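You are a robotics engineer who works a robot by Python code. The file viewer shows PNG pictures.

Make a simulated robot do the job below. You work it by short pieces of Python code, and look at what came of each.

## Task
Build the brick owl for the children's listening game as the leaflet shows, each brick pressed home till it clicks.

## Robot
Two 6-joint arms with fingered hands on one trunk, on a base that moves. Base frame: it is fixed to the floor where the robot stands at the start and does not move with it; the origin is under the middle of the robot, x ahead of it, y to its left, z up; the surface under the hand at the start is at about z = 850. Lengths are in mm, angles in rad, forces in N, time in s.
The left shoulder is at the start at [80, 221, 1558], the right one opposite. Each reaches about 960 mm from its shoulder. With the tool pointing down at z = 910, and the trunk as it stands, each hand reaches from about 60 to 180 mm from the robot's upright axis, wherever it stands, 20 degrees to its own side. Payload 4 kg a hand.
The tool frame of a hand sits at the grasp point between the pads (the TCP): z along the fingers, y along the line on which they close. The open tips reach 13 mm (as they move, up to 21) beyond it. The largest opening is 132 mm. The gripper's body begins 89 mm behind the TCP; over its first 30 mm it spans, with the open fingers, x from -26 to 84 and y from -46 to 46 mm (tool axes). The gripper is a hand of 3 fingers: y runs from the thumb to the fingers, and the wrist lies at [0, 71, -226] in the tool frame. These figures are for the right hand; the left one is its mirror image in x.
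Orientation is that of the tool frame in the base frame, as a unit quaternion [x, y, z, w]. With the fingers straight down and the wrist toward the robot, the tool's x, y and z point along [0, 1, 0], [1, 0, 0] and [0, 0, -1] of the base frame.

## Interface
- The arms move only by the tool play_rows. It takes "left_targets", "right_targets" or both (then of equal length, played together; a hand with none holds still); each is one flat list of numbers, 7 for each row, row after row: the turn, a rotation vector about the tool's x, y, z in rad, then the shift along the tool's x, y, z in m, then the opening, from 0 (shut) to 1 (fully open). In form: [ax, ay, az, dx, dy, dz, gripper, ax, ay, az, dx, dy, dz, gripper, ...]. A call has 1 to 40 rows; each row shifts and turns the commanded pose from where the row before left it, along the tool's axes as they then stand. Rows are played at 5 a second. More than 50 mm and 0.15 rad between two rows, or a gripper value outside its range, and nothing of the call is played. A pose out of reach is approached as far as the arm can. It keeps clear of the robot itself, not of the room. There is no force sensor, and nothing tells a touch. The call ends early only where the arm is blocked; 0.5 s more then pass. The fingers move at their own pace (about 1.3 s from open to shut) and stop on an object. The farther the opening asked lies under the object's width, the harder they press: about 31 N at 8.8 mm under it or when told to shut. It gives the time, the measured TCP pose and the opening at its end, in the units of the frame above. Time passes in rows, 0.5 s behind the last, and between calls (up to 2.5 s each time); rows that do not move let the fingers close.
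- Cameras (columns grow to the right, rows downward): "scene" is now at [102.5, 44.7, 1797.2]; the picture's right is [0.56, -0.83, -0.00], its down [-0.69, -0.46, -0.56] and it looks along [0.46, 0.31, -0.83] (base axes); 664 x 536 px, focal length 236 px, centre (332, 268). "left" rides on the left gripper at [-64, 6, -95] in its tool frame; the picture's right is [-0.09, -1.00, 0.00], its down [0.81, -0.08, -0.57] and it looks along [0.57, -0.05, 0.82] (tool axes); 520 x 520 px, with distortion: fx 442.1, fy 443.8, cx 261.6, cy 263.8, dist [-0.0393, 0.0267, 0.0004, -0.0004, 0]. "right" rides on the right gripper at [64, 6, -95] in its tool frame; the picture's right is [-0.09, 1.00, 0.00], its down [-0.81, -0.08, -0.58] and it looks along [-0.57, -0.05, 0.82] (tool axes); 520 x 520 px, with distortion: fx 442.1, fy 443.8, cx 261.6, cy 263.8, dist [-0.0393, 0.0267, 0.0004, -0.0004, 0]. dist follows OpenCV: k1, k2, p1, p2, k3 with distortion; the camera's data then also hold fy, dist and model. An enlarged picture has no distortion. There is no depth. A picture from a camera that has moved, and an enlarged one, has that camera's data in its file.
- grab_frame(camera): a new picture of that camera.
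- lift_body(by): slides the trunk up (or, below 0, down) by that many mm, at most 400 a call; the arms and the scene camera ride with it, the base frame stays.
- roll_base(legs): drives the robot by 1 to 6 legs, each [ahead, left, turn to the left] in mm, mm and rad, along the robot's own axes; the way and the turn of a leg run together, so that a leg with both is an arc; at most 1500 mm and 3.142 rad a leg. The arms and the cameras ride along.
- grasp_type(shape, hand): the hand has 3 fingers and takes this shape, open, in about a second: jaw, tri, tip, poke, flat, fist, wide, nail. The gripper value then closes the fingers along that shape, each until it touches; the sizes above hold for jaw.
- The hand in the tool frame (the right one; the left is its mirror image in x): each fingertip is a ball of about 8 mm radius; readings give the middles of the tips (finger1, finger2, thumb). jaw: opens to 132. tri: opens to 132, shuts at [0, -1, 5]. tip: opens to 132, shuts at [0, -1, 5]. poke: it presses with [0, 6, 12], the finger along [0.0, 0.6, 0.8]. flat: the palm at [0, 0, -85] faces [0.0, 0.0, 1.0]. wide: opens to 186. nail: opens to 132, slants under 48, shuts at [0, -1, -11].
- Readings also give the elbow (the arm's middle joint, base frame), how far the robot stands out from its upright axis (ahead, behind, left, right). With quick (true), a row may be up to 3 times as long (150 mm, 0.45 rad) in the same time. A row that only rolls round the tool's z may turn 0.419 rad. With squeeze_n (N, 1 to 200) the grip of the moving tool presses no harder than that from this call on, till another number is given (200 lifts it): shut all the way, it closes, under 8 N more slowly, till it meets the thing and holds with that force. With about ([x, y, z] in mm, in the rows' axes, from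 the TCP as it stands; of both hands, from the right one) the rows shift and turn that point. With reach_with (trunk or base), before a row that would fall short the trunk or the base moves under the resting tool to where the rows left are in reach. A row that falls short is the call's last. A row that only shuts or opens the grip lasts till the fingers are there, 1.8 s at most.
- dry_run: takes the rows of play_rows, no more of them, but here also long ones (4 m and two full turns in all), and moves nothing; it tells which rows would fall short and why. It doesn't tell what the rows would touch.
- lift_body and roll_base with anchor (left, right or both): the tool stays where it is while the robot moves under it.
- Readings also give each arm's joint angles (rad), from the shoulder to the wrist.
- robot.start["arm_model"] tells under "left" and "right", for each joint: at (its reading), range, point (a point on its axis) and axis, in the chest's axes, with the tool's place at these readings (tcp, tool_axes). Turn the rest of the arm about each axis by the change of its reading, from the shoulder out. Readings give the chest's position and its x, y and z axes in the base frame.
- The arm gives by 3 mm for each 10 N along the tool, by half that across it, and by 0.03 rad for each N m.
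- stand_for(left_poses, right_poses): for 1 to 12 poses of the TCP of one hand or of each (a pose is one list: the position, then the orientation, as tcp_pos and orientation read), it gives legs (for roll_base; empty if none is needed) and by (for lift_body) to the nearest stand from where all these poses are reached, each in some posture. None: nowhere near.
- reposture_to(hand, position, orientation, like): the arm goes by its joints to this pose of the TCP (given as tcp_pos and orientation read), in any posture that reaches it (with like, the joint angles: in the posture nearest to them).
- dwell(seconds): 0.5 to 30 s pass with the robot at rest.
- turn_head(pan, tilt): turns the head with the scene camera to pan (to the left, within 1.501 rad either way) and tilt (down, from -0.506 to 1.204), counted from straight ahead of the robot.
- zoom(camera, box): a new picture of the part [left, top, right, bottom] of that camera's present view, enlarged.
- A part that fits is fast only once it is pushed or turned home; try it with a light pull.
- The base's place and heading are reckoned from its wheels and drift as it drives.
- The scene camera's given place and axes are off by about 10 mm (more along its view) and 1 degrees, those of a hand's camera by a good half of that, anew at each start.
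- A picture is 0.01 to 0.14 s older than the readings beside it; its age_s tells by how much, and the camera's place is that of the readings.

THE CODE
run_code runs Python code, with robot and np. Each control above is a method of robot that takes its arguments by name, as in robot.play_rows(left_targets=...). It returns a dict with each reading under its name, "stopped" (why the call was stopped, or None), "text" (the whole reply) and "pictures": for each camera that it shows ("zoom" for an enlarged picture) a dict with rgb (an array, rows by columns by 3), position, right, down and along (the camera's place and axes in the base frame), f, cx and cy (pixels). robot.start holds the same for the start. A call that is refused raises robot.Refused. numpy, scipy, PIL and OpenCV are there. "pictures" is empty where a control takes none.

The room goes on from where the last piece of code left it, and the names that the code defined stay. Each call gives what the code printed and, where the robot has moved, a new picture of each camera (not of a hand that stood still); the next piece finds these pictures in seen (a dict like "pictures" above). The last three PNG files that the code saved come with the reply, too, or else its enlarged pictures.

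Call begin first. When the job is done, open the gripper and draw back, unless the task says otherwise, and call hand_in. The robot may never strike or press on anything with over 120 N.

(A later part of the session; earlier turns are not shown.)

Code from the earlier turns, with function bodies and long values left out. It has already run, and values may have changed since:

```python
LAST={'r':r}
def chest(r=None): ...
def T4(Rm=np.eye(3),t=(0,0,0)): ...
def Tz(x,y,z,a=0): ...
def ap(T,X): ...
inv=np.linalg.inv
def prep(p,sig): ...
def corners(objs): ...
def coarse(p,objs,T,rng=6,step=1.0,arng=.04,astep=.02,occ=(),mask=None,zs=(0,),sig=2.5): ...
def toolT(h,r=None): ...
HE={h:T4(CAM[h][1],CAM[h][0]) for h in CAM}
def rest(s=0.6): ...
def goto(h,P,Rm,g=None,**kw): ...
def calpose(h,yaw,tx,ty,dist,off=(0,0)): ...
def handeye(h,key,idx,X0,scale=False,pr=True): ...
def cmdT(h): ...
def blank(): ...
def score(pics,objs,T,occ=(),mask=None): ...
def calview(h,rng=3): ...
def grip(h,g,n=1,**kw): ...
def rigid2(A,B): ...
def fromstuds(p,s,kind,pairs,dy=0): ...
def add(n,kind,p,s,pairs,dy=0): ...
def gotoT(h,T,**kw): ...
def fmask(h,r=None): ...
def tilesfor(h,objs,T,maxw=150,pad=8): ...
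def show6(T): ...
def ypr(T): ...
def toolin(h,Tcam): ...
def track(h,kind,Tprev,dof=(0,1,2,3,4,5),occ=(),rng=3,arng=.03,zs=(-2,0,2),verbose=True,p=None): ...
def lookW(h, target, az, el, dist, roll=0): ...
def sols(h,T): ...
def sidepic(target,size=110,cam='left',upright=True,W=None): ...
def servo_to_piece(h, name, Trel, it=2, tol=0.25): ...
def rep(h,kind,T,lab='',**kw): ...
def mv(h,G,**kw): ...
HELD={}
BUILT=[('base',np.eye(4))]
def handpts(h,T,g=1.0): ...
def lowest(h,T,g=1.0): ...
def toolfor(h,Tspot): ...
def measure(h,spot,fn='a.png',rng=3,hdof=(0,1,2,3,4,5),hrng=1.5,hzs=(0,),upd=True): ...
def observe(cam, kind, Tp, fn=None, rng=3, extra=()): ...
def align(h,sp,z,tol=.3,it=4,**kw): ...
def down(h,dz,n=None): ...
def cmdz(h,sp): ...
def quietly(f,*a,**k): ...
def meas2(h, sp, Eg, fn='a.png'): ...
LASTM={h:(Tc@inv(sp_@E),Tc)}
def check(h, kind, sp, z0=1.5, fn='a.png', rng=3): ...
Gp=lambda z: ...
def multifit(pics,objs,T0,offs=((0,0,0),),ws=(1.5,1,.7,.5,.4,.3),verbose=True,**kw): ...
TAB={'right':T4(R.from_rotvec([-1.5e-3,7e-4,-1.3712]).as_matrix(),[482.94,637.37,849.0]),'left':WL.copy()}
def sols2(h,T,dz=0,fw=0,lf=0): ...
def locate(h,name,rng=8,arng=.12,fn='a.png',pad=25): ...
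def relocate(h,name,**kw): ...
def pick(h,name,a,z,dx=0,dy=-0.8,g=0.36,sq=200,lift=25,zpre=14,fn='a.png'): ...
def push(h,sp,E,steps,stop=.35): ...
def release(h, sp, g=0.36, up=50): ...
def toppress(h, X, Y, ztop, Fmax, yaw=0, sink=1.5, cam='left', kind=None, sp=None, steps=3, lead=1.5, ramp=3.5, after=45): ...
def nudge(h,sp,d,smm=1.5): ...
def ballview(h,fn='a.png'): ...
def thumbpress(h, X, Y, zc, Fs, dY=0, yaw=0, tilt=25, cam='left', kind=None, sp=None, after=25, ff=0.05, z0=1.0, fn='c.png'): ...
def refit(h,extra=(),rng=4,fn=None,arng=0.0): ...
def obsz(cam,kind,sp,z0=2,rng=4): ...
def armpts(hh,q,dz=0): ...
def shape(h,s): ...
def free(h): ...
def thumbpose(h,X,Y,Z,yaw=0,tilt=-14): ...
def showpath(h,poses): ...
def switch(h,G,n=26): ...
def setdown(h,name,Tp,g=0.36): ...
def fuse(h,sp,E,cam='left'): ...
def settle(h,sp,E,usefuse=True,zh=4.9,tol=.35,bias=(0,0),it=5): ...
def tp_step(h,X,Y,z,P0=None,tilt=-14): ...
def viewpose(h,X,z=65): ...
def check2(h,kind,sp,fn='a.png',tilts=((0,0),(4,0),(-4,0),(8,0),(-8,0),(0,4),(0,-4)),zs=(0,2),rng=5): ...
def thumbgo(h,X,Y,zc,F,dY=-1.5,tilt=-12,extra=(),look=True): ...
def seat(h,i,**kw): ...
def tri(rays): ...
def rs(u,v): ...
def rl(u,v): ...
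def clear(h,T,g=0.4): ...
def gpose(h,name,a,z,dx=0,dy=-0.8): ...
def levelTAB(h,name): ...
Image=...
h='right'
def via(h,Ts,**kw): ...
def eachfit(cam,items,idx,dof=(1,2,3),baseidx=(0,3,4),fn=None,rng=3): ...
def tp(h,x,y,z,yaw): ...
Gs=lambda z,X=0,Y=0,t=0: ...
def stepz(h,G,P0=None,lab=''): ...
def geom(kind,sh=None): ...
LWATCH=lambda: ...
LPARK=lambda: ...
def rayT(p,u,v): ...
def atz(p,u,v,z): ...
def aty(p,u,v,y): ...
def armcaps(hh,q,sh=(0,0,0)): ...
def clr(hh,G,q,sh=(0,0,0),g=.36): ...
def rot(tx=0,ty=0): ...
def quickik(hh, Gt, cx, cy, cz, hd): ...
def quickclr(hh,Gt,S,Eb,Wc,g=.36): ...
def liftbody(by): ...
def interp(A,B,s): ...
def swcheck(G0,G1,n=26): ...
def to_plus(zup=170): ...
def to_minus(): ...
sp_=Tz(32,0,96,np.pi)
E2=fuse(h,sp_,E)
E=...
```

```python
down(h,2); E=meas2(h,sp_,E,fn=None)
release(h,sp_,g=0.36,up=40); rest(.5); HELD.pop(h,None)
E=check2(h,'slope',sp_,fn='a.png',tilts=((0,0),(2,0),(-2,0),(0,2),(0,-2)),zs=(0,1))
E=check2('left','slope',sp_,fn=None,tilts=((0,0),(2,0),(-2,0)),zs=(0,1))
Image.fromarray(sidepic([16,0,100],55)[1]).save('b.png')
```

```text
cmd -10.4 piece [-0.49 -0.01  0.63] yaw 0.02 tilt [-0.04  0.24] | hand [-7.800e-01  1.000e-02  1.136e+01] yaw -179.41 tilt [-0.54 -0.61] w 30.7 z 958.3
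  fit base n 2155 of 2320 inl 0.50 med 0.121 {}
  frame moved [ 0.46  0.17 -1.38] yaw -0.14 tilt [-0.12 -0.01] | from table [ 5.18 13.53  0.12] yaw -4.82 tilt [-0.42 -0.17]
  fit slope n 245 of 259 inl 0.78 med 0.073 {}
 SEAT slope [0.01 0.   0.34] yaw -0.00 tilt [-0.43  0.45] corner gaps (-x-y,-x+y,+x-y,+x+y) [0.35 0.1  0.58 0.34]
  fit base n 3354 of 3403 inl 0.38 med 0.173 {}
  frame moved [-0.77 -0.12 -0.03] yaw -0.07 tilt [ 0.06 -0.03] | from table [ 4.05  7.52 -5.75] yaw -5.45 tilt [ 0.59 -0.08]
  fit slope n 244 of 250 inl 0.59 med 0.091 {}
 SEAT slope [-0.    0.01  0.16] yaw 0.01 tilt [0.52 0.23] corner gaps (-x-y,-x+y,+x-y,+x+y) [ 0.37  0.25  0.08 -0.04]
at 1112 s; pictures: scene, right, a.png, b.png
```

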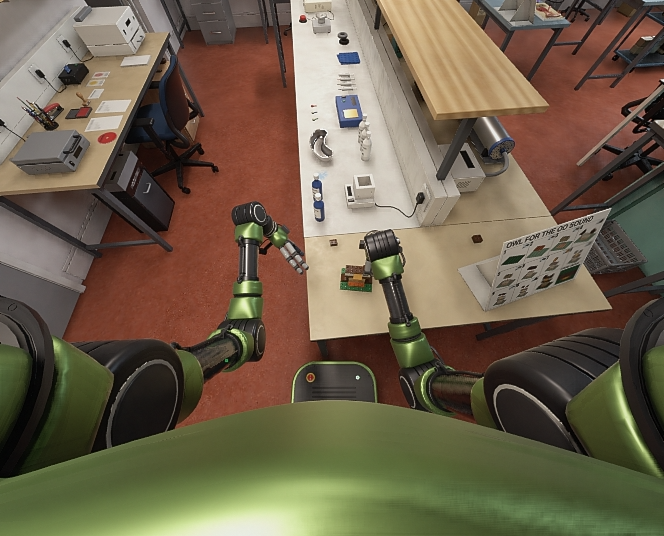

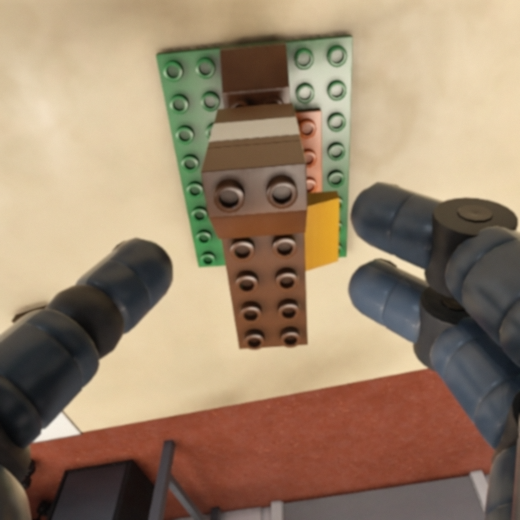

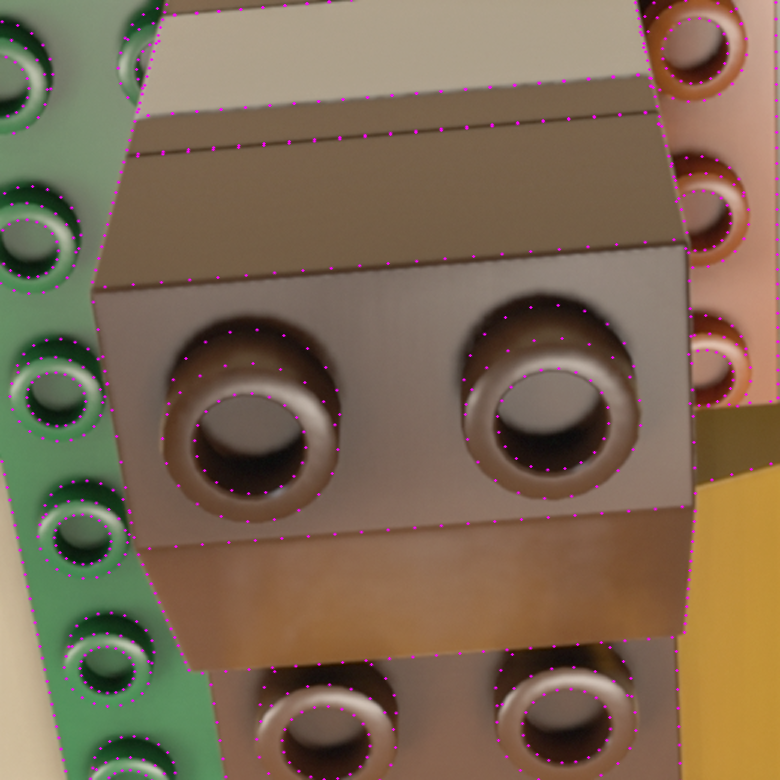

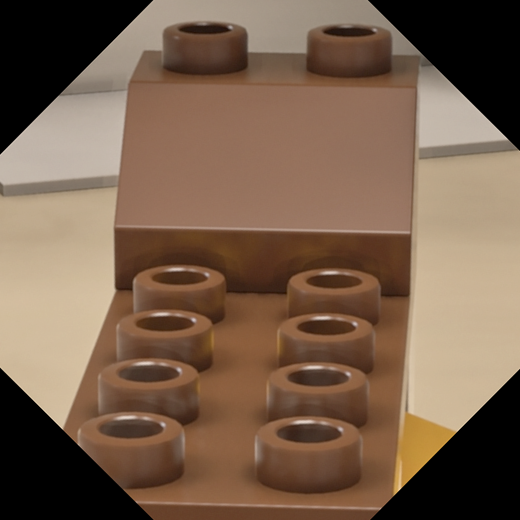

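```python
BUILT.append(('slope',sp_))
mv(h,T4(t=(0,0,15))@cmdT(h),smm=10)
via('left',[lookW('left',[0,0,90],3,20,440,-45)])
to_plus(200); rest(.5)
print(sols(h,tp(h,120,150,220,70)))
via(h,[tp(h,120,150,220,70)]); rest(.5)
liftbody(-80)
print(sols(h,gpose(h,'s1',0,130)),sols(h,gpose(h,'s1',0,14)))
via(h,[gpose(h,'s1',0,130),gpose(h,'s1',0,55)]); rest(.5)
p,T=locate(h,'s1',rng=10,arng=.12,pad=30); levelTAB(h,'s1')
```

```text
left t 1114.4 pos [ 444.8  929.8 1048.6] dpos [0.3 1.6 2.7] drot [-0.001  0.004  0.002] w 130.5 q [0.237, 0.316, 0.0, 1.632, 0.435, -1.85, -2.705] 
right t 1117.6 pos [530.7 426.4 939.4] dpos [-1.6 -1.7  1.4] drot [ 0.002 -0.002  0.003] w 47.5 q [0.031, 0.087, 0.0, 1.71, -0.71, -1.785, -1.663] 
right t 1128.9 pos [529.5 426.5 939.4] dpos [-2.8 -1.6  1.4] drot [-0.002 -0.002 -0.   ] w 47.5 q [0.367, 0.044, 0.0, 1.759, 0.688, -1.639, 1.848] 
right t 1130.0 pos [ 529.9  426.6 1049.8] dpos [-2.4 -1.3  1.8] drot [-0.004  0.    -0.   ] w 47.5 q [0.365, 0.11, 0.0, 2.016, 0.7, -1.836, 2.119] 
[([0.1, 0.47, 0.0, 1.53, 0.68, -1.75, 2.05], 0.26)]
right t 1132.1 pos [ 647.6  546.6 1071.2] dpos [-3.2 -2.   3. ] drot [-0.003  0.008 -0.006] w 47.5 q [0.105, 0.464, 0.0, 1.569, 0.686, -1.77, 2.063] 
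right [  0.8   0.9 -81. ]
left [  0.7   0.6 -80.3]
dz -80.0 None [715.0, 290.0, 390.0, 331.0]
[([-0.24, 0.73, 0.0, 1.06, 0.71, -1.7, 1.76], 0.3)] [([-0.24, 0.77, 0.0, 0.65, 0.71, -1.42, 1.52], 0.59)]
right t 1136.7 pos [643.9 757.5 905.2] dpos [-1.6 -0.1  1.6] drot [0.003 0.005 0.   ] w 47.5 q [-0.241, 0.71, 0.0, 0.894, 0.702, -1.56, 1.637] 
  coarse [5. 2. 0.] -0.03 score 0.223
  fit slope n 226 of 243 inl 0.80 med 0.061 {}
  s1 [-89.86 190.04  -0.21] yaw 100.14 tilt [0. 0.]
at 1137 s; pictures: scene, right, left, a.png
```

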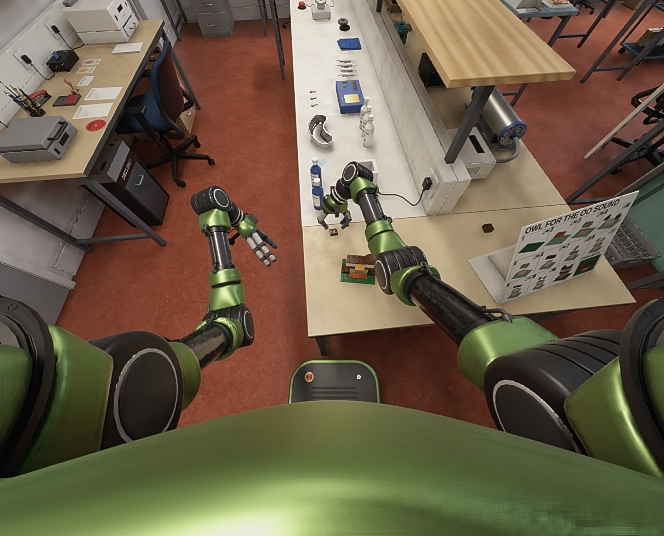

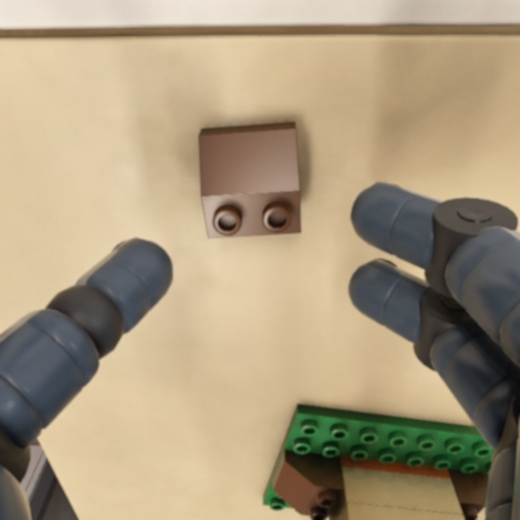

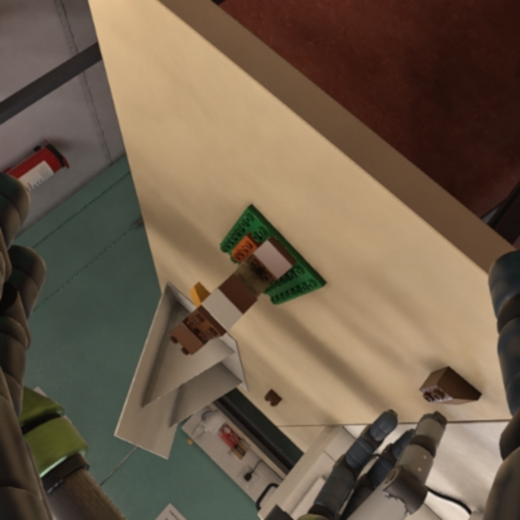

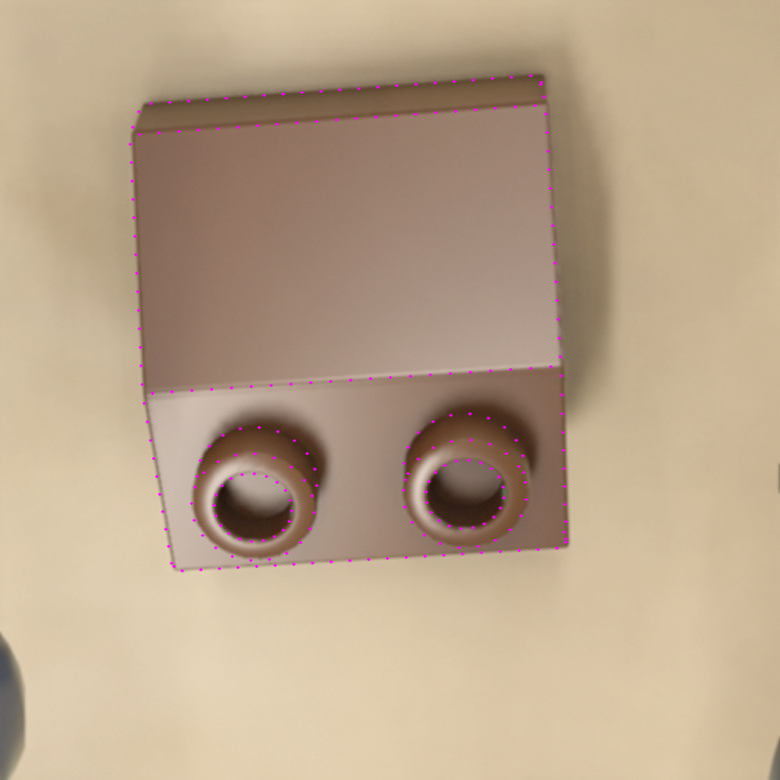

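```python
P=armpts(h,sols(h,gpose(h,'s1',0,14))[0][0]); print(P.round())
assert P[1:4,2].min()>220
T=pick(h,'s1',0,14.3,dx=-1.8,sq=7,lift=25,zpre=16)
tips=np.array(LAST['r']['right_fingertips']); print('tips in piece',ap(inv(HELD[h][1]),tips).round(1))
rest(1); p,T=rep(h,'slope',T,'wait')
```

```text
[[ 138. -402.  570.]
 [  65. -116.  336.]
 [  40.  -18.  280.]
 [ -17.  204.  240.]
 [ -61.  196.  187.]
 [ -86.  192.   15.]]
 pre   [-1.35 -1.33 29.97] yaw 0.00 tilt [-0. -0.]
 down  [-1.93 -0.65 15.1 ] yaw 0.04 tilt [-0.  0.] [[11.4, 31.9, 4.7], [-11.8, 31.3, 4.7], [-1.2, -33.5, 4.2]]
 shut  [-1.76  1.32 15.05] yaw -0.22 tilt [-0.87  0.64] 29.6 [[11.6, 22.8, 4.9], [-12.0, 22.5, 5.3], [-0.5, -20.2, 4.6]]
  fit slope n 215 of 227 inl 0.80 med 0.049 {}
 lift  [-1.83  1.4  15.  ] yaw -0.06 tilt [-0.65  1.18] 29.6 [[11.6, 22.8, 4.9], [-12.0, 22.5, 5.3], [-0.5, -20.2, 4.6]]
tips in piece [[  9.8 -21.5  10.7]
 [-13.8 -21.2  10. ]
 [ -2.3  21.5  10. ]]
wait t 1146.6 [-1.83  1.4  15.01] yaw -0.06 tilt [-0.61  1.17] w 29.6 [[11.6, 22.8, 4.9], [-12.0, 22.5, 5.3], [-0.8, -22.2, 3.6]] [644.5, 759.5, 889.2]
at 1147 s; pictures: scene, right, a.png
```

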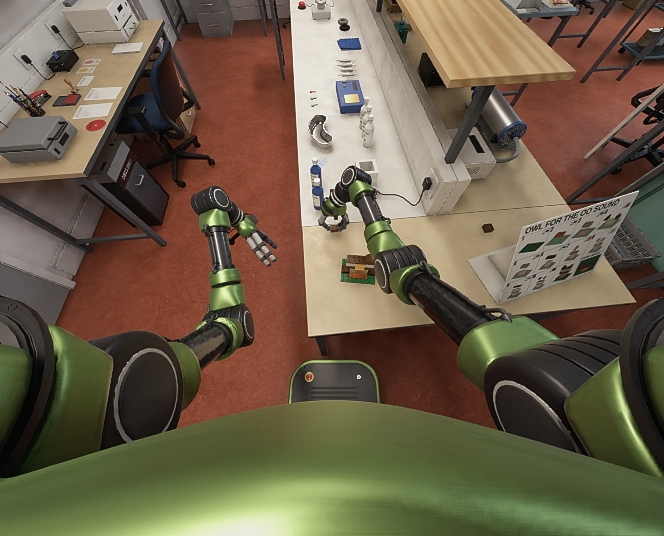

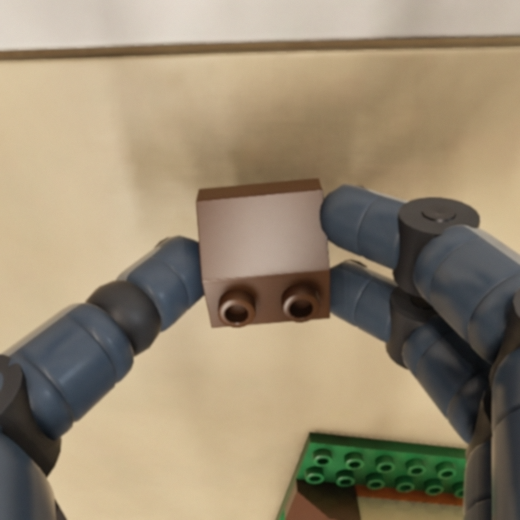

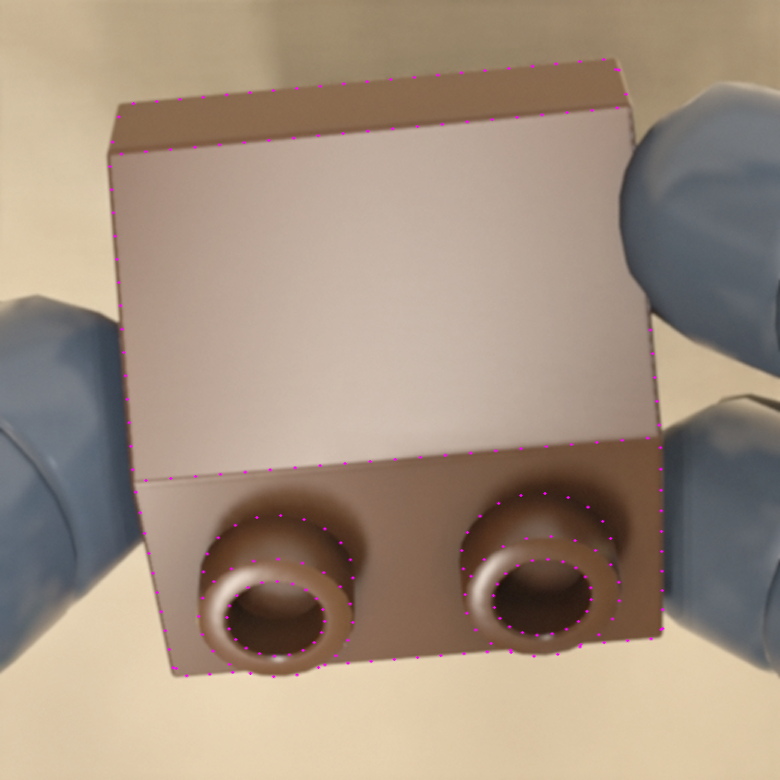

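```python
sp_=Tz(-32,0,96)
via(h,[gpose(h,'s1',0,120),tp(h,130,150,120,70)]); rest(.5)
liftbody(80)
via(h,[tp(h,170,110,130,62)]); to_minus(); rest(.5)
p,T=rep(h,'slope',inv(HE[h])@HELD[h][1],'after swing'); HELD[h]=('slope',HE[h]@T)
G1=toolfor(h,Tz(0,0,55)@sp_); print(sols(h,G1))
via(h,[tp(h,205,10,110,-60),tp(h,150,5,168,-25),G1])
via('left',[lookW('left',[0,0,85],3,20,345,-45)])
mv(h,toolfor(h,Tz(0,0,24)@sp_),smm=8); rest(.5)
E=measure(h,sp_,fn='a.png',rng=5); refit('left',[('slope',sp_@E)],rng=6,arng=.015); E2=fuse(h,sp_,E)
Image.fromarray(sidepic([-32,0,115],90)[1]).save('b.png')
```

```text
right t 1148.9 pos [649.2 536.8 970.2] dpos [-3.6 -2.2  2.2] drot [ 0.002  0.002 -0.008] w 29.2 q [0.127, 0.445, 0.0, 1.534, 0.689, -1.735, 2.016] 
right [ 0.2  1.6 79.7]
left [ 1.3 -0.1 80.8]
dz 81.29999999999995 None [713.0, 290.0, 390.0, 343.0]
right t 1152.5 pos [620.7 490.6 978.2] dpos [-0.7 -1.2  0.3] drot [0.003 0.005 0.001] w 29.2 q [0.213, 0.29, 0.0, 1.553, 0.67, -1.602, 1.965] 
right t 1153.9 pos [529.6 424.7 938. ] dpos [-2.7 -3.4  0.3] drot [-0.002  0.002 -0.005] w 29.2 q [0.372, 0.038, 0.0, 1.759, 0.689, -1.637, 1.843] 
right t 1166.1 pos [529.6 426.  937.3] dpos [-2.7 -2.1 -0.4] drot [-0.002  0.002 -0.007] w 29.5 q [0.026, 0.087, 0.0, 1.703, -0.714, -1.789, -1.653] 
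after swing t 1166.6 [-2.33  0.86 14.66] yaw -0.31 tilt [-0.01 -0.51] w 29.5 [[11.6, 22.8, 4.9], [-11.7, 22.5, 4.8], [-0.8, -22.2, 3.6]] [529.4, 426.0, 937.3]
[([-0.46, 0.07, 0.0, 1.94, -0.36, -1.4, -2.63], 0.37)]
right t 1170.3 pos [ 488.6  670.  1014.2] dpos [-2.   0.4  0.2] drot [ 0.002 -0.001 -0.   ] w 29.5 q [-0.468, 0.056, 0.0, 1.965, -0.37, -1.403, -2.627] 
left t 1171.5 pos [ 458.2  842.5 1008.8] dpos [-0.8  2.2  0.9] drot [-0.     0.006 -0.002] w 130.5 q [0.052, 0.248, 0.0, 1.607, 0.398, -1.698, -2.581] 
  fit slope n 213 of 227 inl 0.79 med 0.045 {}
  fit base n 1167 of 1717 inl 0.73 med 0.062 {}
 piece vs spot: [-1.09  0.68 22.65] yaw -0.58 tilt [ 0.11 -0.92] | in hand [-2.31  0.76 14.72] yaw 0.30 tilt [-0.2   0.02] w 29.5
  fit base n 3431 of 3500 inl 0.37 med 0.192 {}
  frame moved [1.87 1.95 2.24] yaw 0.32 tilt [-0.24  0.  ] | from table [ 6.12  9.29 -3.52] yaw -5.13 tilt [ 0.35 -0.06]
  left [-2.98  0.5  23.62] yaw -0.99 tilt [-0.61 -0.81] 
  fused [-0.86  0.7  22.96] yaw -0.58 tilt [ 0.11 -0.92]
at 1173 s; pictures: scene, right, left, a.png, b.png
```

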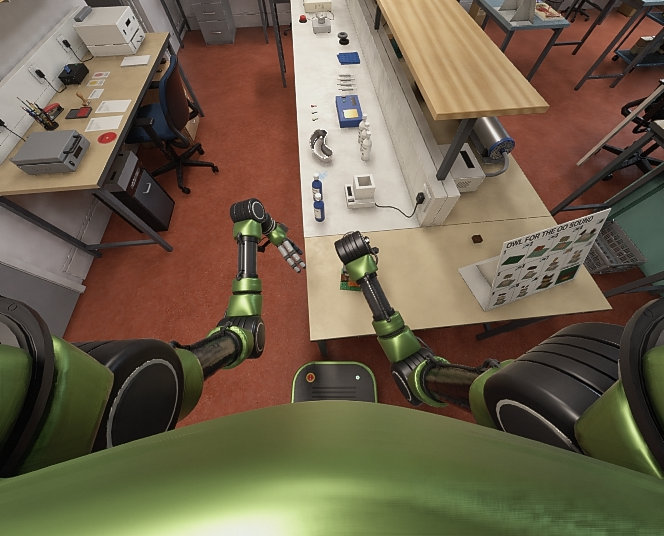

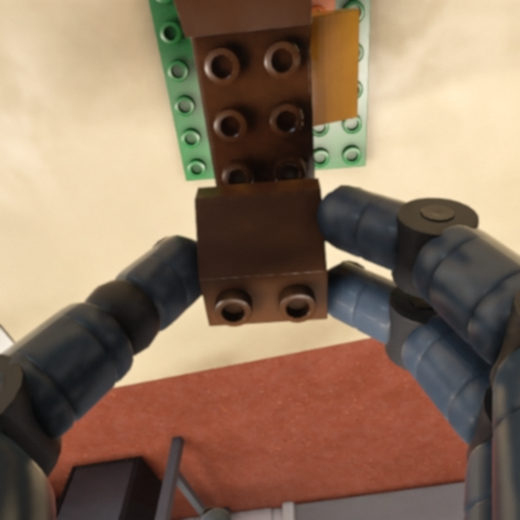

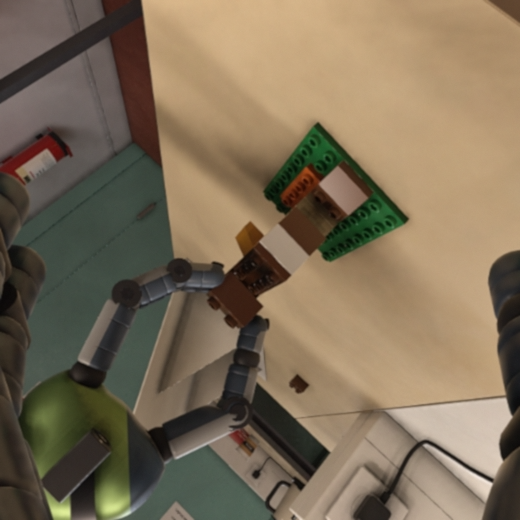

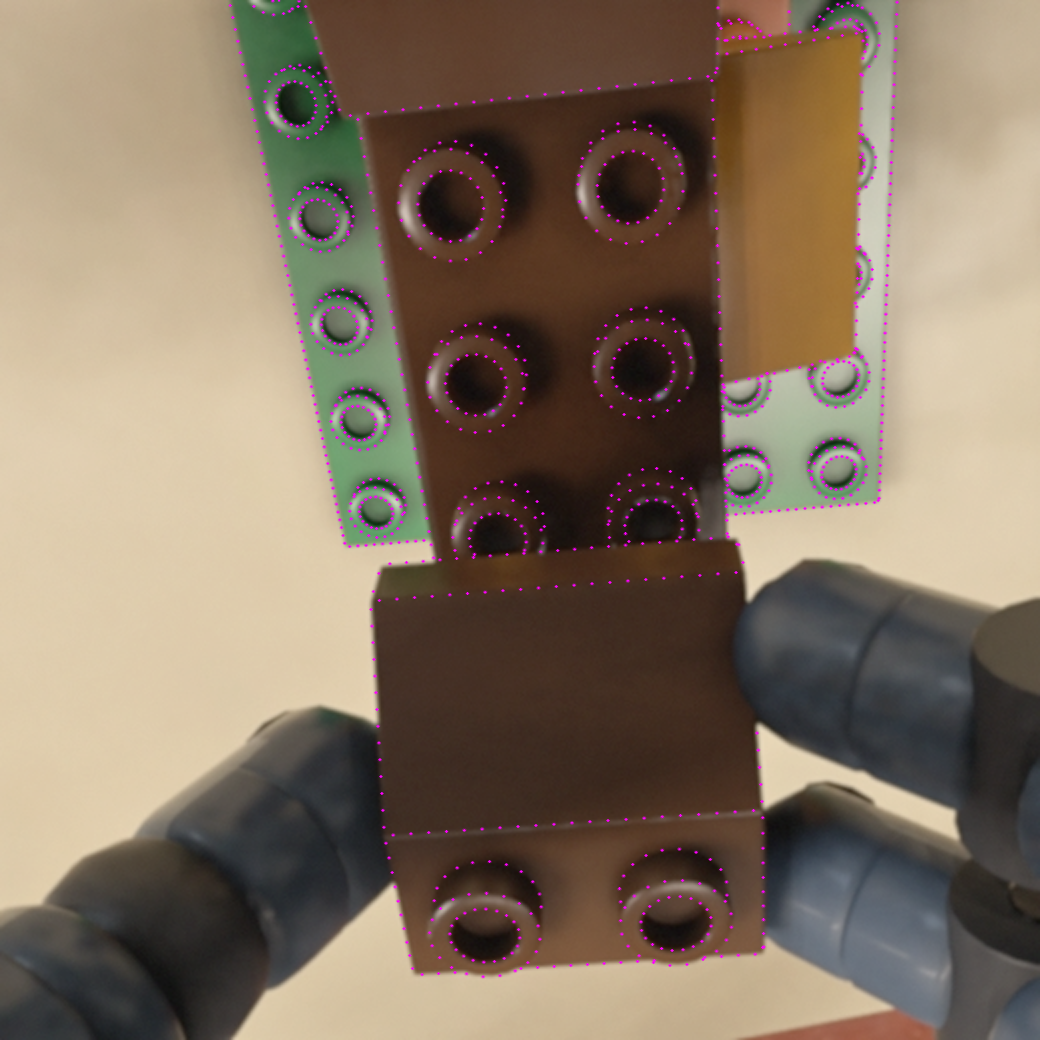

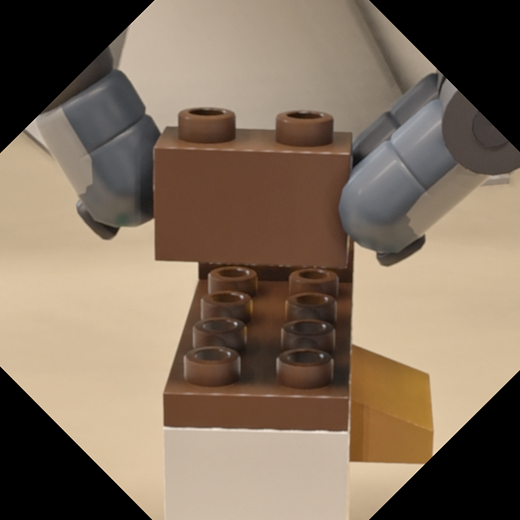

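```python
E=align(h,sp_,6.2,it=4,tol=.35); E2=fuse(h,sp_,E)
if np.abs(E2[:2,3]).max()<.6:
    E=push(h,sp_,E,(1.5,1.5,1.5,1.5,1.2))
Image.fromarray(sidepic([-32,0,105],70)[1]).save('b.png')
```

```text
fit slope n 213 of 228 inl 0.84 med 0.039 {}
  fit base n 956 of 1415 inl 0.72 med 0.063 {}
 piece vs spot: [ 0.95 -1.23  6.53] yaw 0.12 tilt [0.02 0.32] | in hand [-2.33  0.77 14.7 ] yaw 0.13 tilt [-0.27 -0.15] w 29.5
  fit slope n 211 of 228 inl 0.80 med 0.041 {}
  fit base n 972 of 1424 inl 0.73 med 0.061 {}
 piece vs spot: [-0.03  0.26  6.29] yaw -0.01 tilt [ 0.02 -0.25] | in hand [-2.33  0.76 14.72] yaw 0.26 tilt [-0.23 -0.02] w 29.5
  left [-1.34  0.14  7.18] yaw -0.31 tilt [-0.94 -0.23] 
  fused [0.14 0.28 6.52] yaw -0.01 tilt [ 0.02 -0.25]
cmd 4.8 piece [-0.12  0.3   5.25] yaw 0.13 tilt [-0.04 -0.04] | hand [-2.29  0.76 14.74] yaw 0.11 tilt [-0.17 -0.24] w 29.5 z 966.6
cmd 3.3 piece [-0.08 -0.05  3.56] yaw 0.04 tilt [ 0.02 -0.36] | hand [-2.26  0.8  14.65] yaw 0.38 tilt [-0.23  0.07] w 29.5 z 963.9
cmd 1.8 piece [-0.06 -0.06  3.33] yaw 0.11 tilt [-0.28 -0.36] | hand [-2.31  0.89 14.36] yaw 0.30 tilt [0.08 0.04] w 29.8 z 963.4
cmd 0.3 piece [-0.05 -0.03  3.22] yaw 0.06 tilt [-0.23 -0.47] | hand [-2.17  0.98 14.25] yaw 0.33 tilt [0.08 0.13] w 29.9 z 963.2
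cmd -0.9 piece [-0.03  0.01  3.18] yaw -0.02 tilt [-0.25 -0.61] | hand [-2.19  1.19 13.91] yaw 0.38 tilt [0.13 0.26] w 30.1 z 962.0
at 1182 s; pictures: scene, right, a.png, b.png
```

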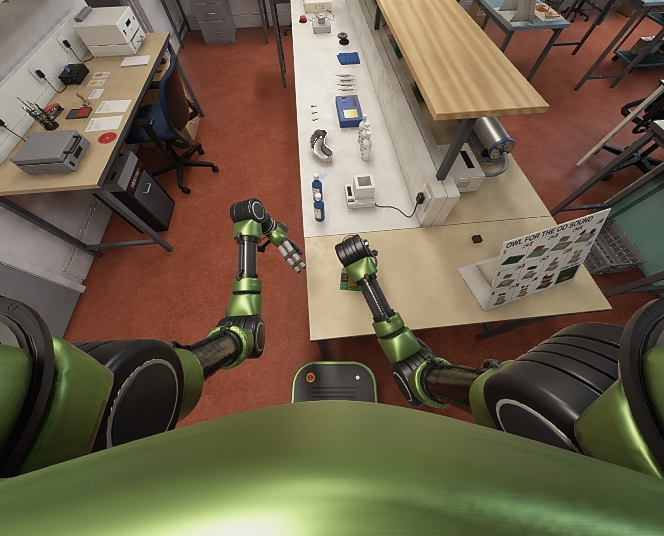

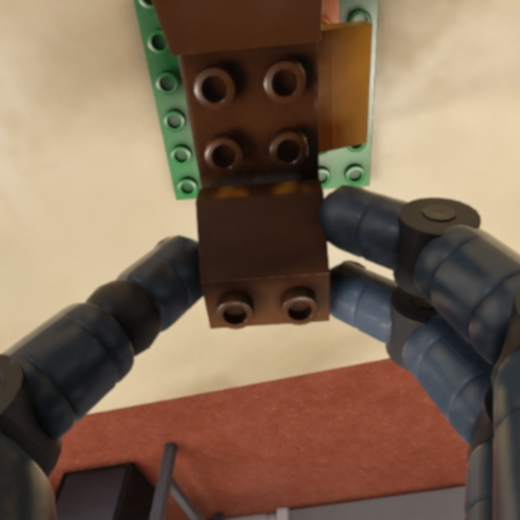

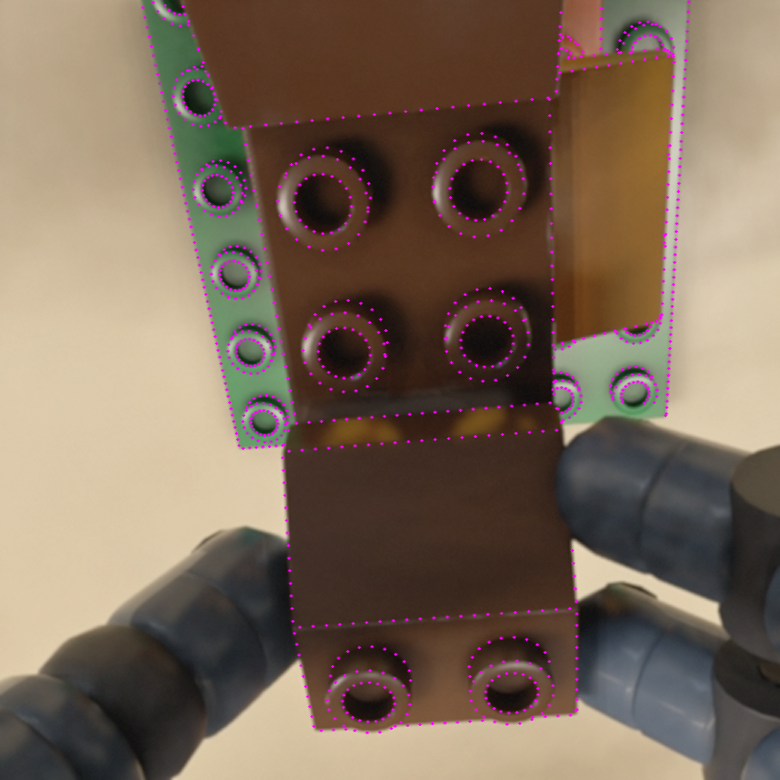

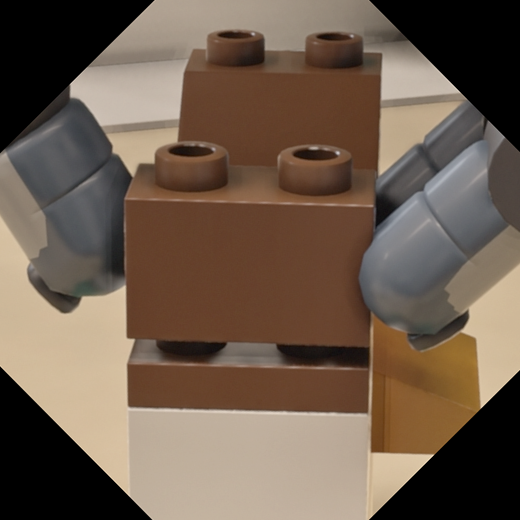

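```python
down(h,1.2); E=meas2(h,sp_,E,fn=None)
grip(h,0.0,3,squeeze_n=20); E=meas2(h,sp_,E,fn=None)
for dz in (1.5,1.5,1.5,1.5,1.5):
    if E[2,3]<.1 or np.abs(E[:2,2]).max()>.06: break
    down(h,dz); E=meas2(h,sp_,E)
print(ap(inv(HE[h]@LASTM[h][1]),np.array(LAST['r']['right_fingertips'])).round(1))
Image.fromarray(sidepic([-32,0,103],70)[1]).save('b.png')
```

```text
cmd -2.1 piece [-0.07 -0.01  2.98] yaw 0.04 tilt [-0.51 -0.69] | hand [-2.14  1.31 13.61] yaw 0.39 tilt [0.39 0.31] w 30.4 z 961.5
cmd -2.1 piece [-0.08  0.02  2.97] yaw 0.10 tilt [-0.51 -0.53] | hand [-2.13  1.33 13.18] yaw 0.29 tilt [0.39 0.17] w 30.3 z 961.9
cmd -3.6 piece [-0.13  0.03  2.55] yaw -0.00 tilt [-1.19 -0.86] | hand [-2.07  1.45 12.96] yaw 0.43 tilt [1.06 0.44] w 30.3 z 962.8
cmd -5.1 piece [ 0.13 -0.06  1.11] yaw 0.07 tilt [-1.34 -0.7 ] | hand [-2.25  1.53 12.79] yaw 0.37 tilt [1.19 0.33] w 30.3 z 960.5
cmd -6.6 piece [ 0.19 -0.04  0.72] yaw 0.05 tilt [-1.34 -0.61] | hand [-2.31  1.52 12.68] yaw 0.33 tilt [1.23 0.21] w 30.3 z 960.1
cmd -8.1 piece [-0.14  0.06  0.05] yaw -0.03 tilt [-0.39 -0.44] | hand [-2.18  1.41 12.82] yaw 0.51 tilt [0.28 0.07] w 30.4 z 958.6
[[  9.8 -21.    8.6]
 [-14.2 -20.9   8.7]
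 [ -2.4  21.3   8.9]]
at 1187 s; pictures: scene, right, a.png, b.png
```

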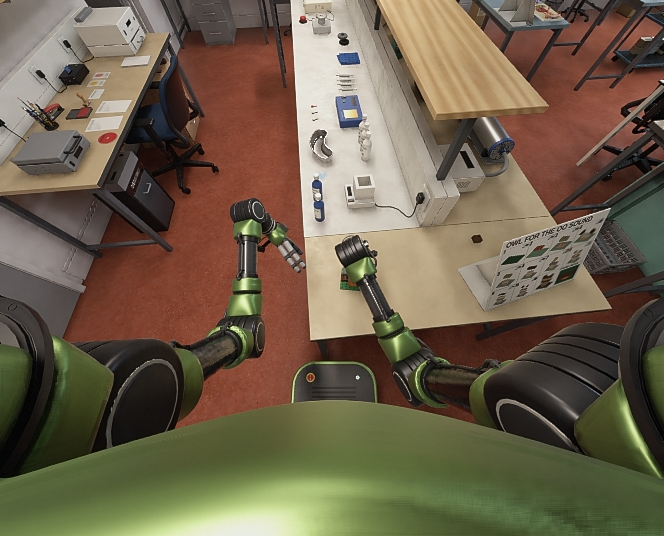

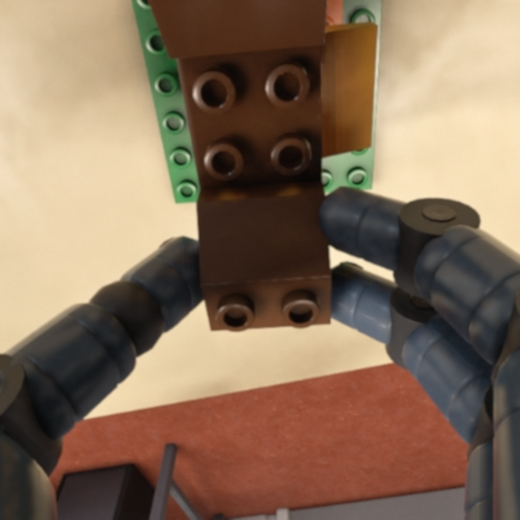

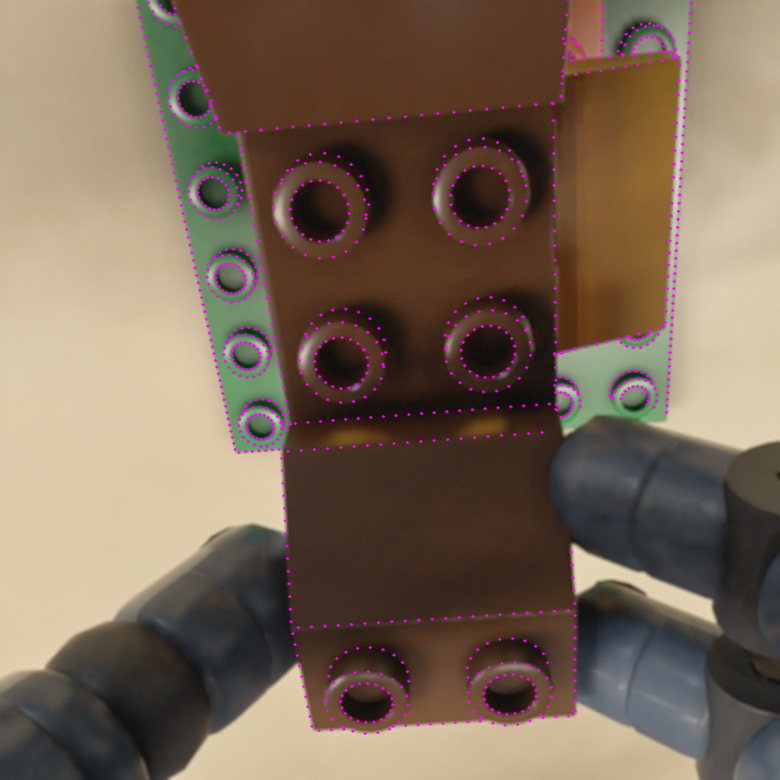

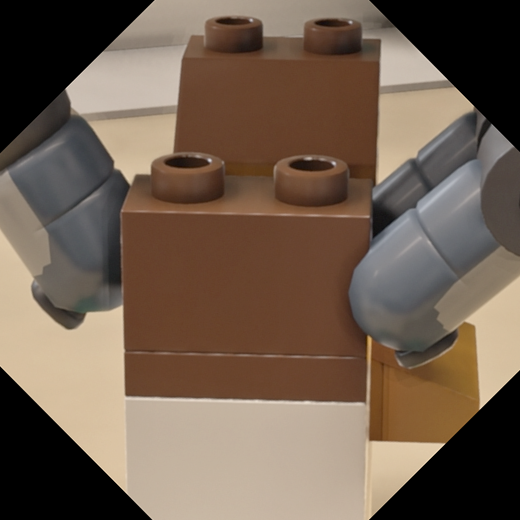

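```python
down(h,1.5); E=meas2(h,sp_,E,fn=None)
release(h,sp_,g=0.36,up=45); rest(.5); HELD.pop(h,None)
E=check2(h,'slope',sp_,fn='a.png',tilts=((0,0),(2,0),(-2,0),(0,2),(0,-2)),zs=(0,1))
E=check2('left','slope',sp_,fn=None,tilts=((0,0),(2,0),(-2,0)),zs=(0,1))
BUILT.append(('slope',sp_))
Image.fromarray(np.hstack([sidepic([-48,0,95],60)[1],sidepic([-48,0,55],60)[1]])).save('b.png')
```

```text
cmd -9.6 piece [ 0.06 -0.06  0.01] yaw 0.08 tilt [-0.01 -0.12] | hand [-2.39  1.36 12.4 ] yaw 0.37 tilt [ 0.01 -0.36] w 30.4 z 958.4
  fit base n 937 of 1713 inl 0.59 med 0.097 {}
  frame moved [ 0.05 -0.49 -0.85] yaw -0.21 tilt [-0.01 -0.  ] | from table [ 5.13 12.73  0.31] yaw -5.12 tilt [-0.34  0.18]
  fit slope n 226 of 242 inl 0.81 med 0.044 {}
 SEAT slope [ 0.02  0.   -0.03] yaw 0.00 tilt [-0.32 -0.14] corner gaps (-x-y,-x+y,+x-y,+x+y) [-0.15 -0.08  0.02  0.1 ]
  fit base n 3172 of 3240 inl 0.34 med 0.192 {}
  frame moved [-0.68  0.42  0.17] yaw -0.27 tilt [0.07 0.11] | from table [ 5.27  9.78 -3.14] yaw -5.49 tilt [0.39 0.03]
  fit slope n 229 of 237 inl 0.58 med 0.100 {}
 SEAT slope [ 0.   0.  -0.1] yaw -0.00 tilt [-0.45 -0.87] corner gaps (-x-y,-x+y,+x-y,+x+y) [-0.46  0.01 -0.21  0.26]
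at 1193 s; pictures: scene, right, a.png, b.png
```

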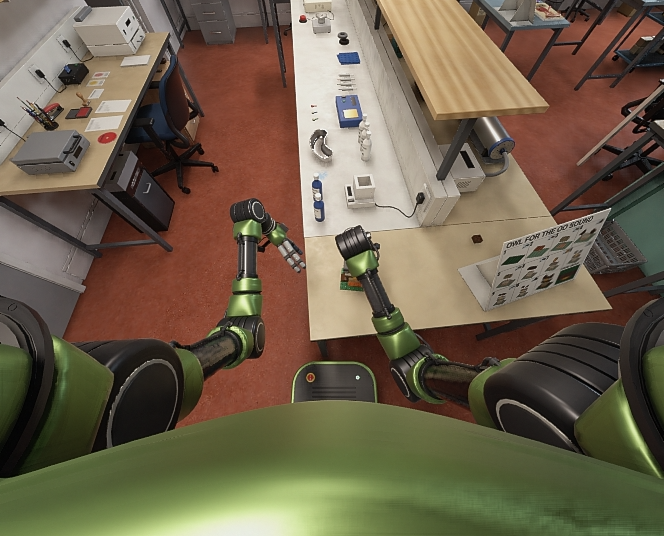

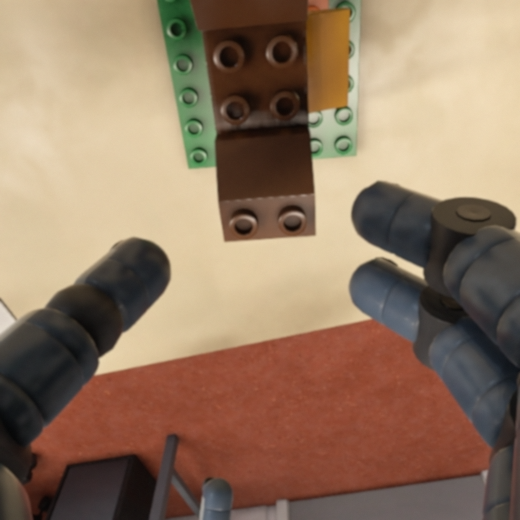

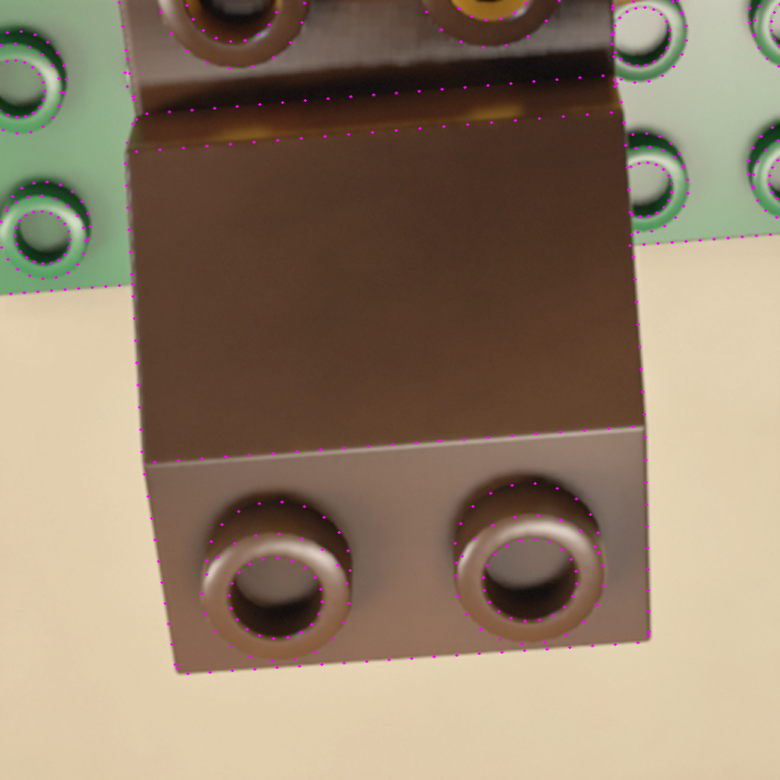

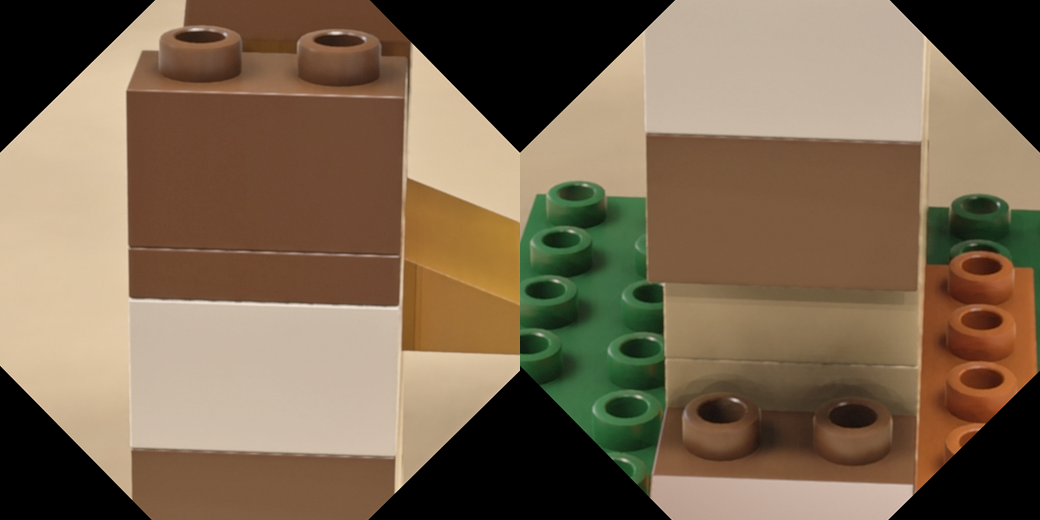

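```python
mv(h,T4(t=(0,0,15))@cmdT(h),smm=10); via(h,[tp(h,170,0,175,-25)])
c0=ap(inv(TAB[h]),chest()[0][None])[0]; print(c0, LAST['r']['left_joint angles'],LAST['r']['right_joint angles'])
def cand(hh,azs,els,dists,rolls,tg=(0,0,55)):
    out=[]
    for az in azs:
      for el in els:
        for dist in dists:
          for roll in rolls:
            G=lookW(hh,list(tg),az,el,dist,roll); Gt=inv(TAB[hh])@G; cc=ap(inv(TAB[hh]),chest()[0][None])[0]; o=quickik(hh,Gt,*cc,np.radians(90.7))
            if not o or o[3]>1.85 or abs(o[4])>2.85 or o[5]<290: continue
            X,rr=handpts(hh,Gt,1.0); X=np.vstack([X,o[1]]); rr=np.r_[rr,62]
            over=(X[:,0]+rr>-200)&(X[:,1]+rr>-240); low=(X[:,2]-rr)[over].min() if over.any() else 99
            owl=(np.linalg.norm(X[:,:2]-[5,10],axis=1)-rr).min()-55
            if low>20 and owl>30: out.append((az,el,dist,roll,round(o[3],2),round(o[4],2),round(low),round(owl),Gt[:3,3].round().tolist(),o[2].round().tolist()))
    return out
for hh,azs in (('left',(60,45,-30,-45)),('right',(110,125,140,200))):
    o=cand(hh,azs,(8,16,24),(240,300),range(-180,180,30))
    for az in azs:
        oo=[x for x in o if x[0]==az]
        for x in oo[:5]: print(hh,x)
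```

```text
right t 1195.7 pos [ 511.2  468.7 1023.8] dpos [-2.4 -1.4  1. ] drot [ 0.004  0.005 -0.003] w 46.6 q [0.023, -0.065, 0.0, 2.133, -0.267, -1.422, -2.759] 
[ -80.87020456 -480.37519247  650.85278834] [0.054, 0.248, 0.0, 1.607, 0.398, -1.696, -2.58] [0.023, -0.065, 0.0, 2.133, -0.267, -1.422, -2.759]
left (60, 8, 240, -30, np.float64(0.86), np.float64(0.86), 26, 57, [-64.0, -83.0, 69.0], [-161.0, -218.0, 237.0])
left (60, 8, 240, 0, np.float64(1.1), np.float64(0.66), 44, 67, [-64.0, -83.0, 70.0], [-104.0, -262.0, 220.0])
left (60, 8, 300, -30, np.float64(0.83), np.float64(0.83), 34, 110, [-99.0, -131.0, 77.0], [-196.0, -267.0, 246.0])
left (60, 8, 300, 0, np.float64(1.17), np.float64(0.59), 52, 119, [-98.0, -131.0, 79.0], [-138.0, -311.0, 228.0])
left (60, 8, 300, 30, np.float64(1.47), np.float64(0.66), 20, 109, [-97.0, -132.0, 80.0], [-99.0, -348.0, 178.0])
left (45, 8, 240, -30, np.float64(0.72), np.float64(1.61), 26, 56, [-86.0, -61.0, 69.0], [-214.0, -167.0, 237.0])
left (45, 8, 240, 0, np.float64(0.6), np.float64(1.04), 44, 67, [-86.0, -62.0, 70.0], [-171.0, -224.0, 220.0])
left (45, 8, 300, -30, np.float64(0.71), np.float64(1.83), 34, 110, [-132.0, -99.0, 77.0], [-260.0, -205.0, 246.0])
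left (45, 8, 300, 0, np.float64(0.51), np.float64(1.08), 52, 119, [-131.0, -99.0, 79.0], [-216.0, -262.0, 229.0])
left (45, 8, 300, 30, np.float64(0.82), np.float64(0.55), 20, 109, [-130.0, -100.0, 80.0], [-188.0, -308.0, 179.0])
left (-30, 8, 240, 0, np.float64(1.19), np.float64(-2.37), 44, 66, [-87.0, 80.0, 70.0], [-265.0, 121.0, 221.0])
left (-30, 8, 300, 0, np.float64(1.23), np.float64(-2.26), 53, 118, [-135.0, 114.0, 79.0], [-314.0, 155.0, 229.0])
left (-30, 8, 300, 30, np.float64(1.39), np.float64(-1.69), 21, 110, [-136.0, 113.0, 80.0], [-351.0, 116.0, 179.0])
left (-30, 16, 240, 0, np.float64(1.17), np.float64(-2.5), 62, 63, [-84.0, 78.0, 86.0], [-244.0, 106.0, 259.0])
left (-30, 16, 240, 30, np.float64(1.25), np.float64(-1.86), 31, 49, [-84.0, 76.0, 88.0], [-287.0, 70.0, 210.0])
left (-45, 16, 240, 0, np.float64(1.25), np.float64(-2.21), 62, 63, [-63.0, 98.0, 86.0], [-210.0, 167.0, 258.0])
left (-45, 16, 240, 30, np.float64(1.43), np.float64(-1.64), 30, 49, [-64.0, 97.0, 87.0], [-261.0, 144.0, 210.0])
left (-45, 24, 240, -30, np.float64(1.22), np.float64(-2.79), 57, 40, [-60.0, 95.0, 100.0], [-130.0, 184.0, 308.0])
left (-45, 24, 240, 0, np.float64(1.26), np.float64(-2.34), 79, 58, [-59.0, 94.0, 101.0], [-190.0, 143.0, 293.0])
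left (-45, 24, 240, 30, np.float64(1.39), np.float64(-1.76), 49, 40, [-60.0, 93.0, 103.0], [-245.0, 125.0, 247.0])
right (110, 8, 240, 0, np.float64(1.29), np.float64(-0.45), 49, 72, [37.0, -108.0, 76.0], [14.0, -290.0, 225.0])
right (110, 8, 240, 30, np.float64(0.83), np.float64(-0.64), 32, 63, [38.0, -108.0, 75.0], [83.0, -270.0, 243.0])
right (110, 8, 300, 0, np.float64(1.5), np.float64(-0.29), 58, 125, [52.0, -166.0, 84.0], [29.0, -348.0, 234.0])
right (110, 8, 300, 30, np.float64(0.82), np.float64(-0.48), 40, 117, [53.0, -165.0, 84.0], [98.0, -327.0, 251.0])
right (110, 16, 240, -30, np.float64(1.57), np.float64(-0.83), 36, 53, [35.0, -105.0, 93.0], [-41.0, -292.0, 215.0])
right (125, 8, 240, 0, np.float64(0.62), np.float64(-0.78), 50, 73, [67.0, -96.0, 76.0], [92.0, -278.0, 226.0])
right (125, 8, 240, 30, np.float64(0.63), np.float64(-1.73), 32, 63, [68.0, -95.0, 75.0], [153.0, -239.0, 243.0])
right (125, 8, 300, -30, np.float64(1.27), np.float64(-0.47), 25, 116, [96.0, -148.0, 84.0], [79.0, -362.0, 184.0])
right (125, 8, 300, 0, np.float64(0.48), np.float64(-0.73), 58, 126, [97.0, -147.0, 84.0], [122.0, -329.0, 234.0])
right (125, 8, 300, 30, np.float64(0.64), np.float64(-2.21), 40, 117, [98.0, -147.0, 84.0], [183.0, -291.0, 252.0])
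right (140, 8, 240, 0, np.float64(0.27), np.float64(-2.66), 50, 73, [93.0, -76.0, 76.0], [164.0, -245.0, 226.0])
right (140, 8, 240, 30, np.float64(0.84), np.float64(-2.44), 32, 63, [94.0, -75.0, 75.0], [214.0, -192.0, 243.0])
right (140, 8, 300, -30, np.float64(0.51), np.float64(1.32), 25, 117, [135.0, -119.0, 84.0], [174.0, -330.0, 184.0])
right (140, 8, 300, 30, np.float64(0.99), np.float64(-2.71), 40, 117, [136.0, -117.0, 84.0], [256.0, -234.0, 252.0])
right (140, 16, 240, -30, np.float64(0.27), np.float64(-0.56), 36, 55, [90.0, -74.0, 93.0], [118.0, -274.0, 216.0])
right (200, 8, 240, 0, np.float64(1.33), np.float64(2.46), 50, 75, [126.0, 46.0, 76.0], [308.0, 23.0, 226.0])
right (200, 8, 300, -30, np.float64(1.51), np.float64(1.85), 25, 120, [184.0, 60.0, 84.0], [386.0, -12.0, 184.0])
right (200, 8, 300, 0, np.float64(1.4), np.float64(2.4), 59, 129, [183.0, 61.0, 84.0], [365.0, 39.0, 235.0])
right (200, 8, 300, 30, np.float64(1.42), np.float64(2.82), 40, 120, [183.0, 62.0, 84.0], [344.0, 108.0, 251.0])
right (200, 16, 240, -30, np.float64(1.36), np.float64(1.93), 36, 58, [122.0, 44.0, 93.0], [310.0, -32.0, 217.0])
at 1196 s; pictures: scene, right
```

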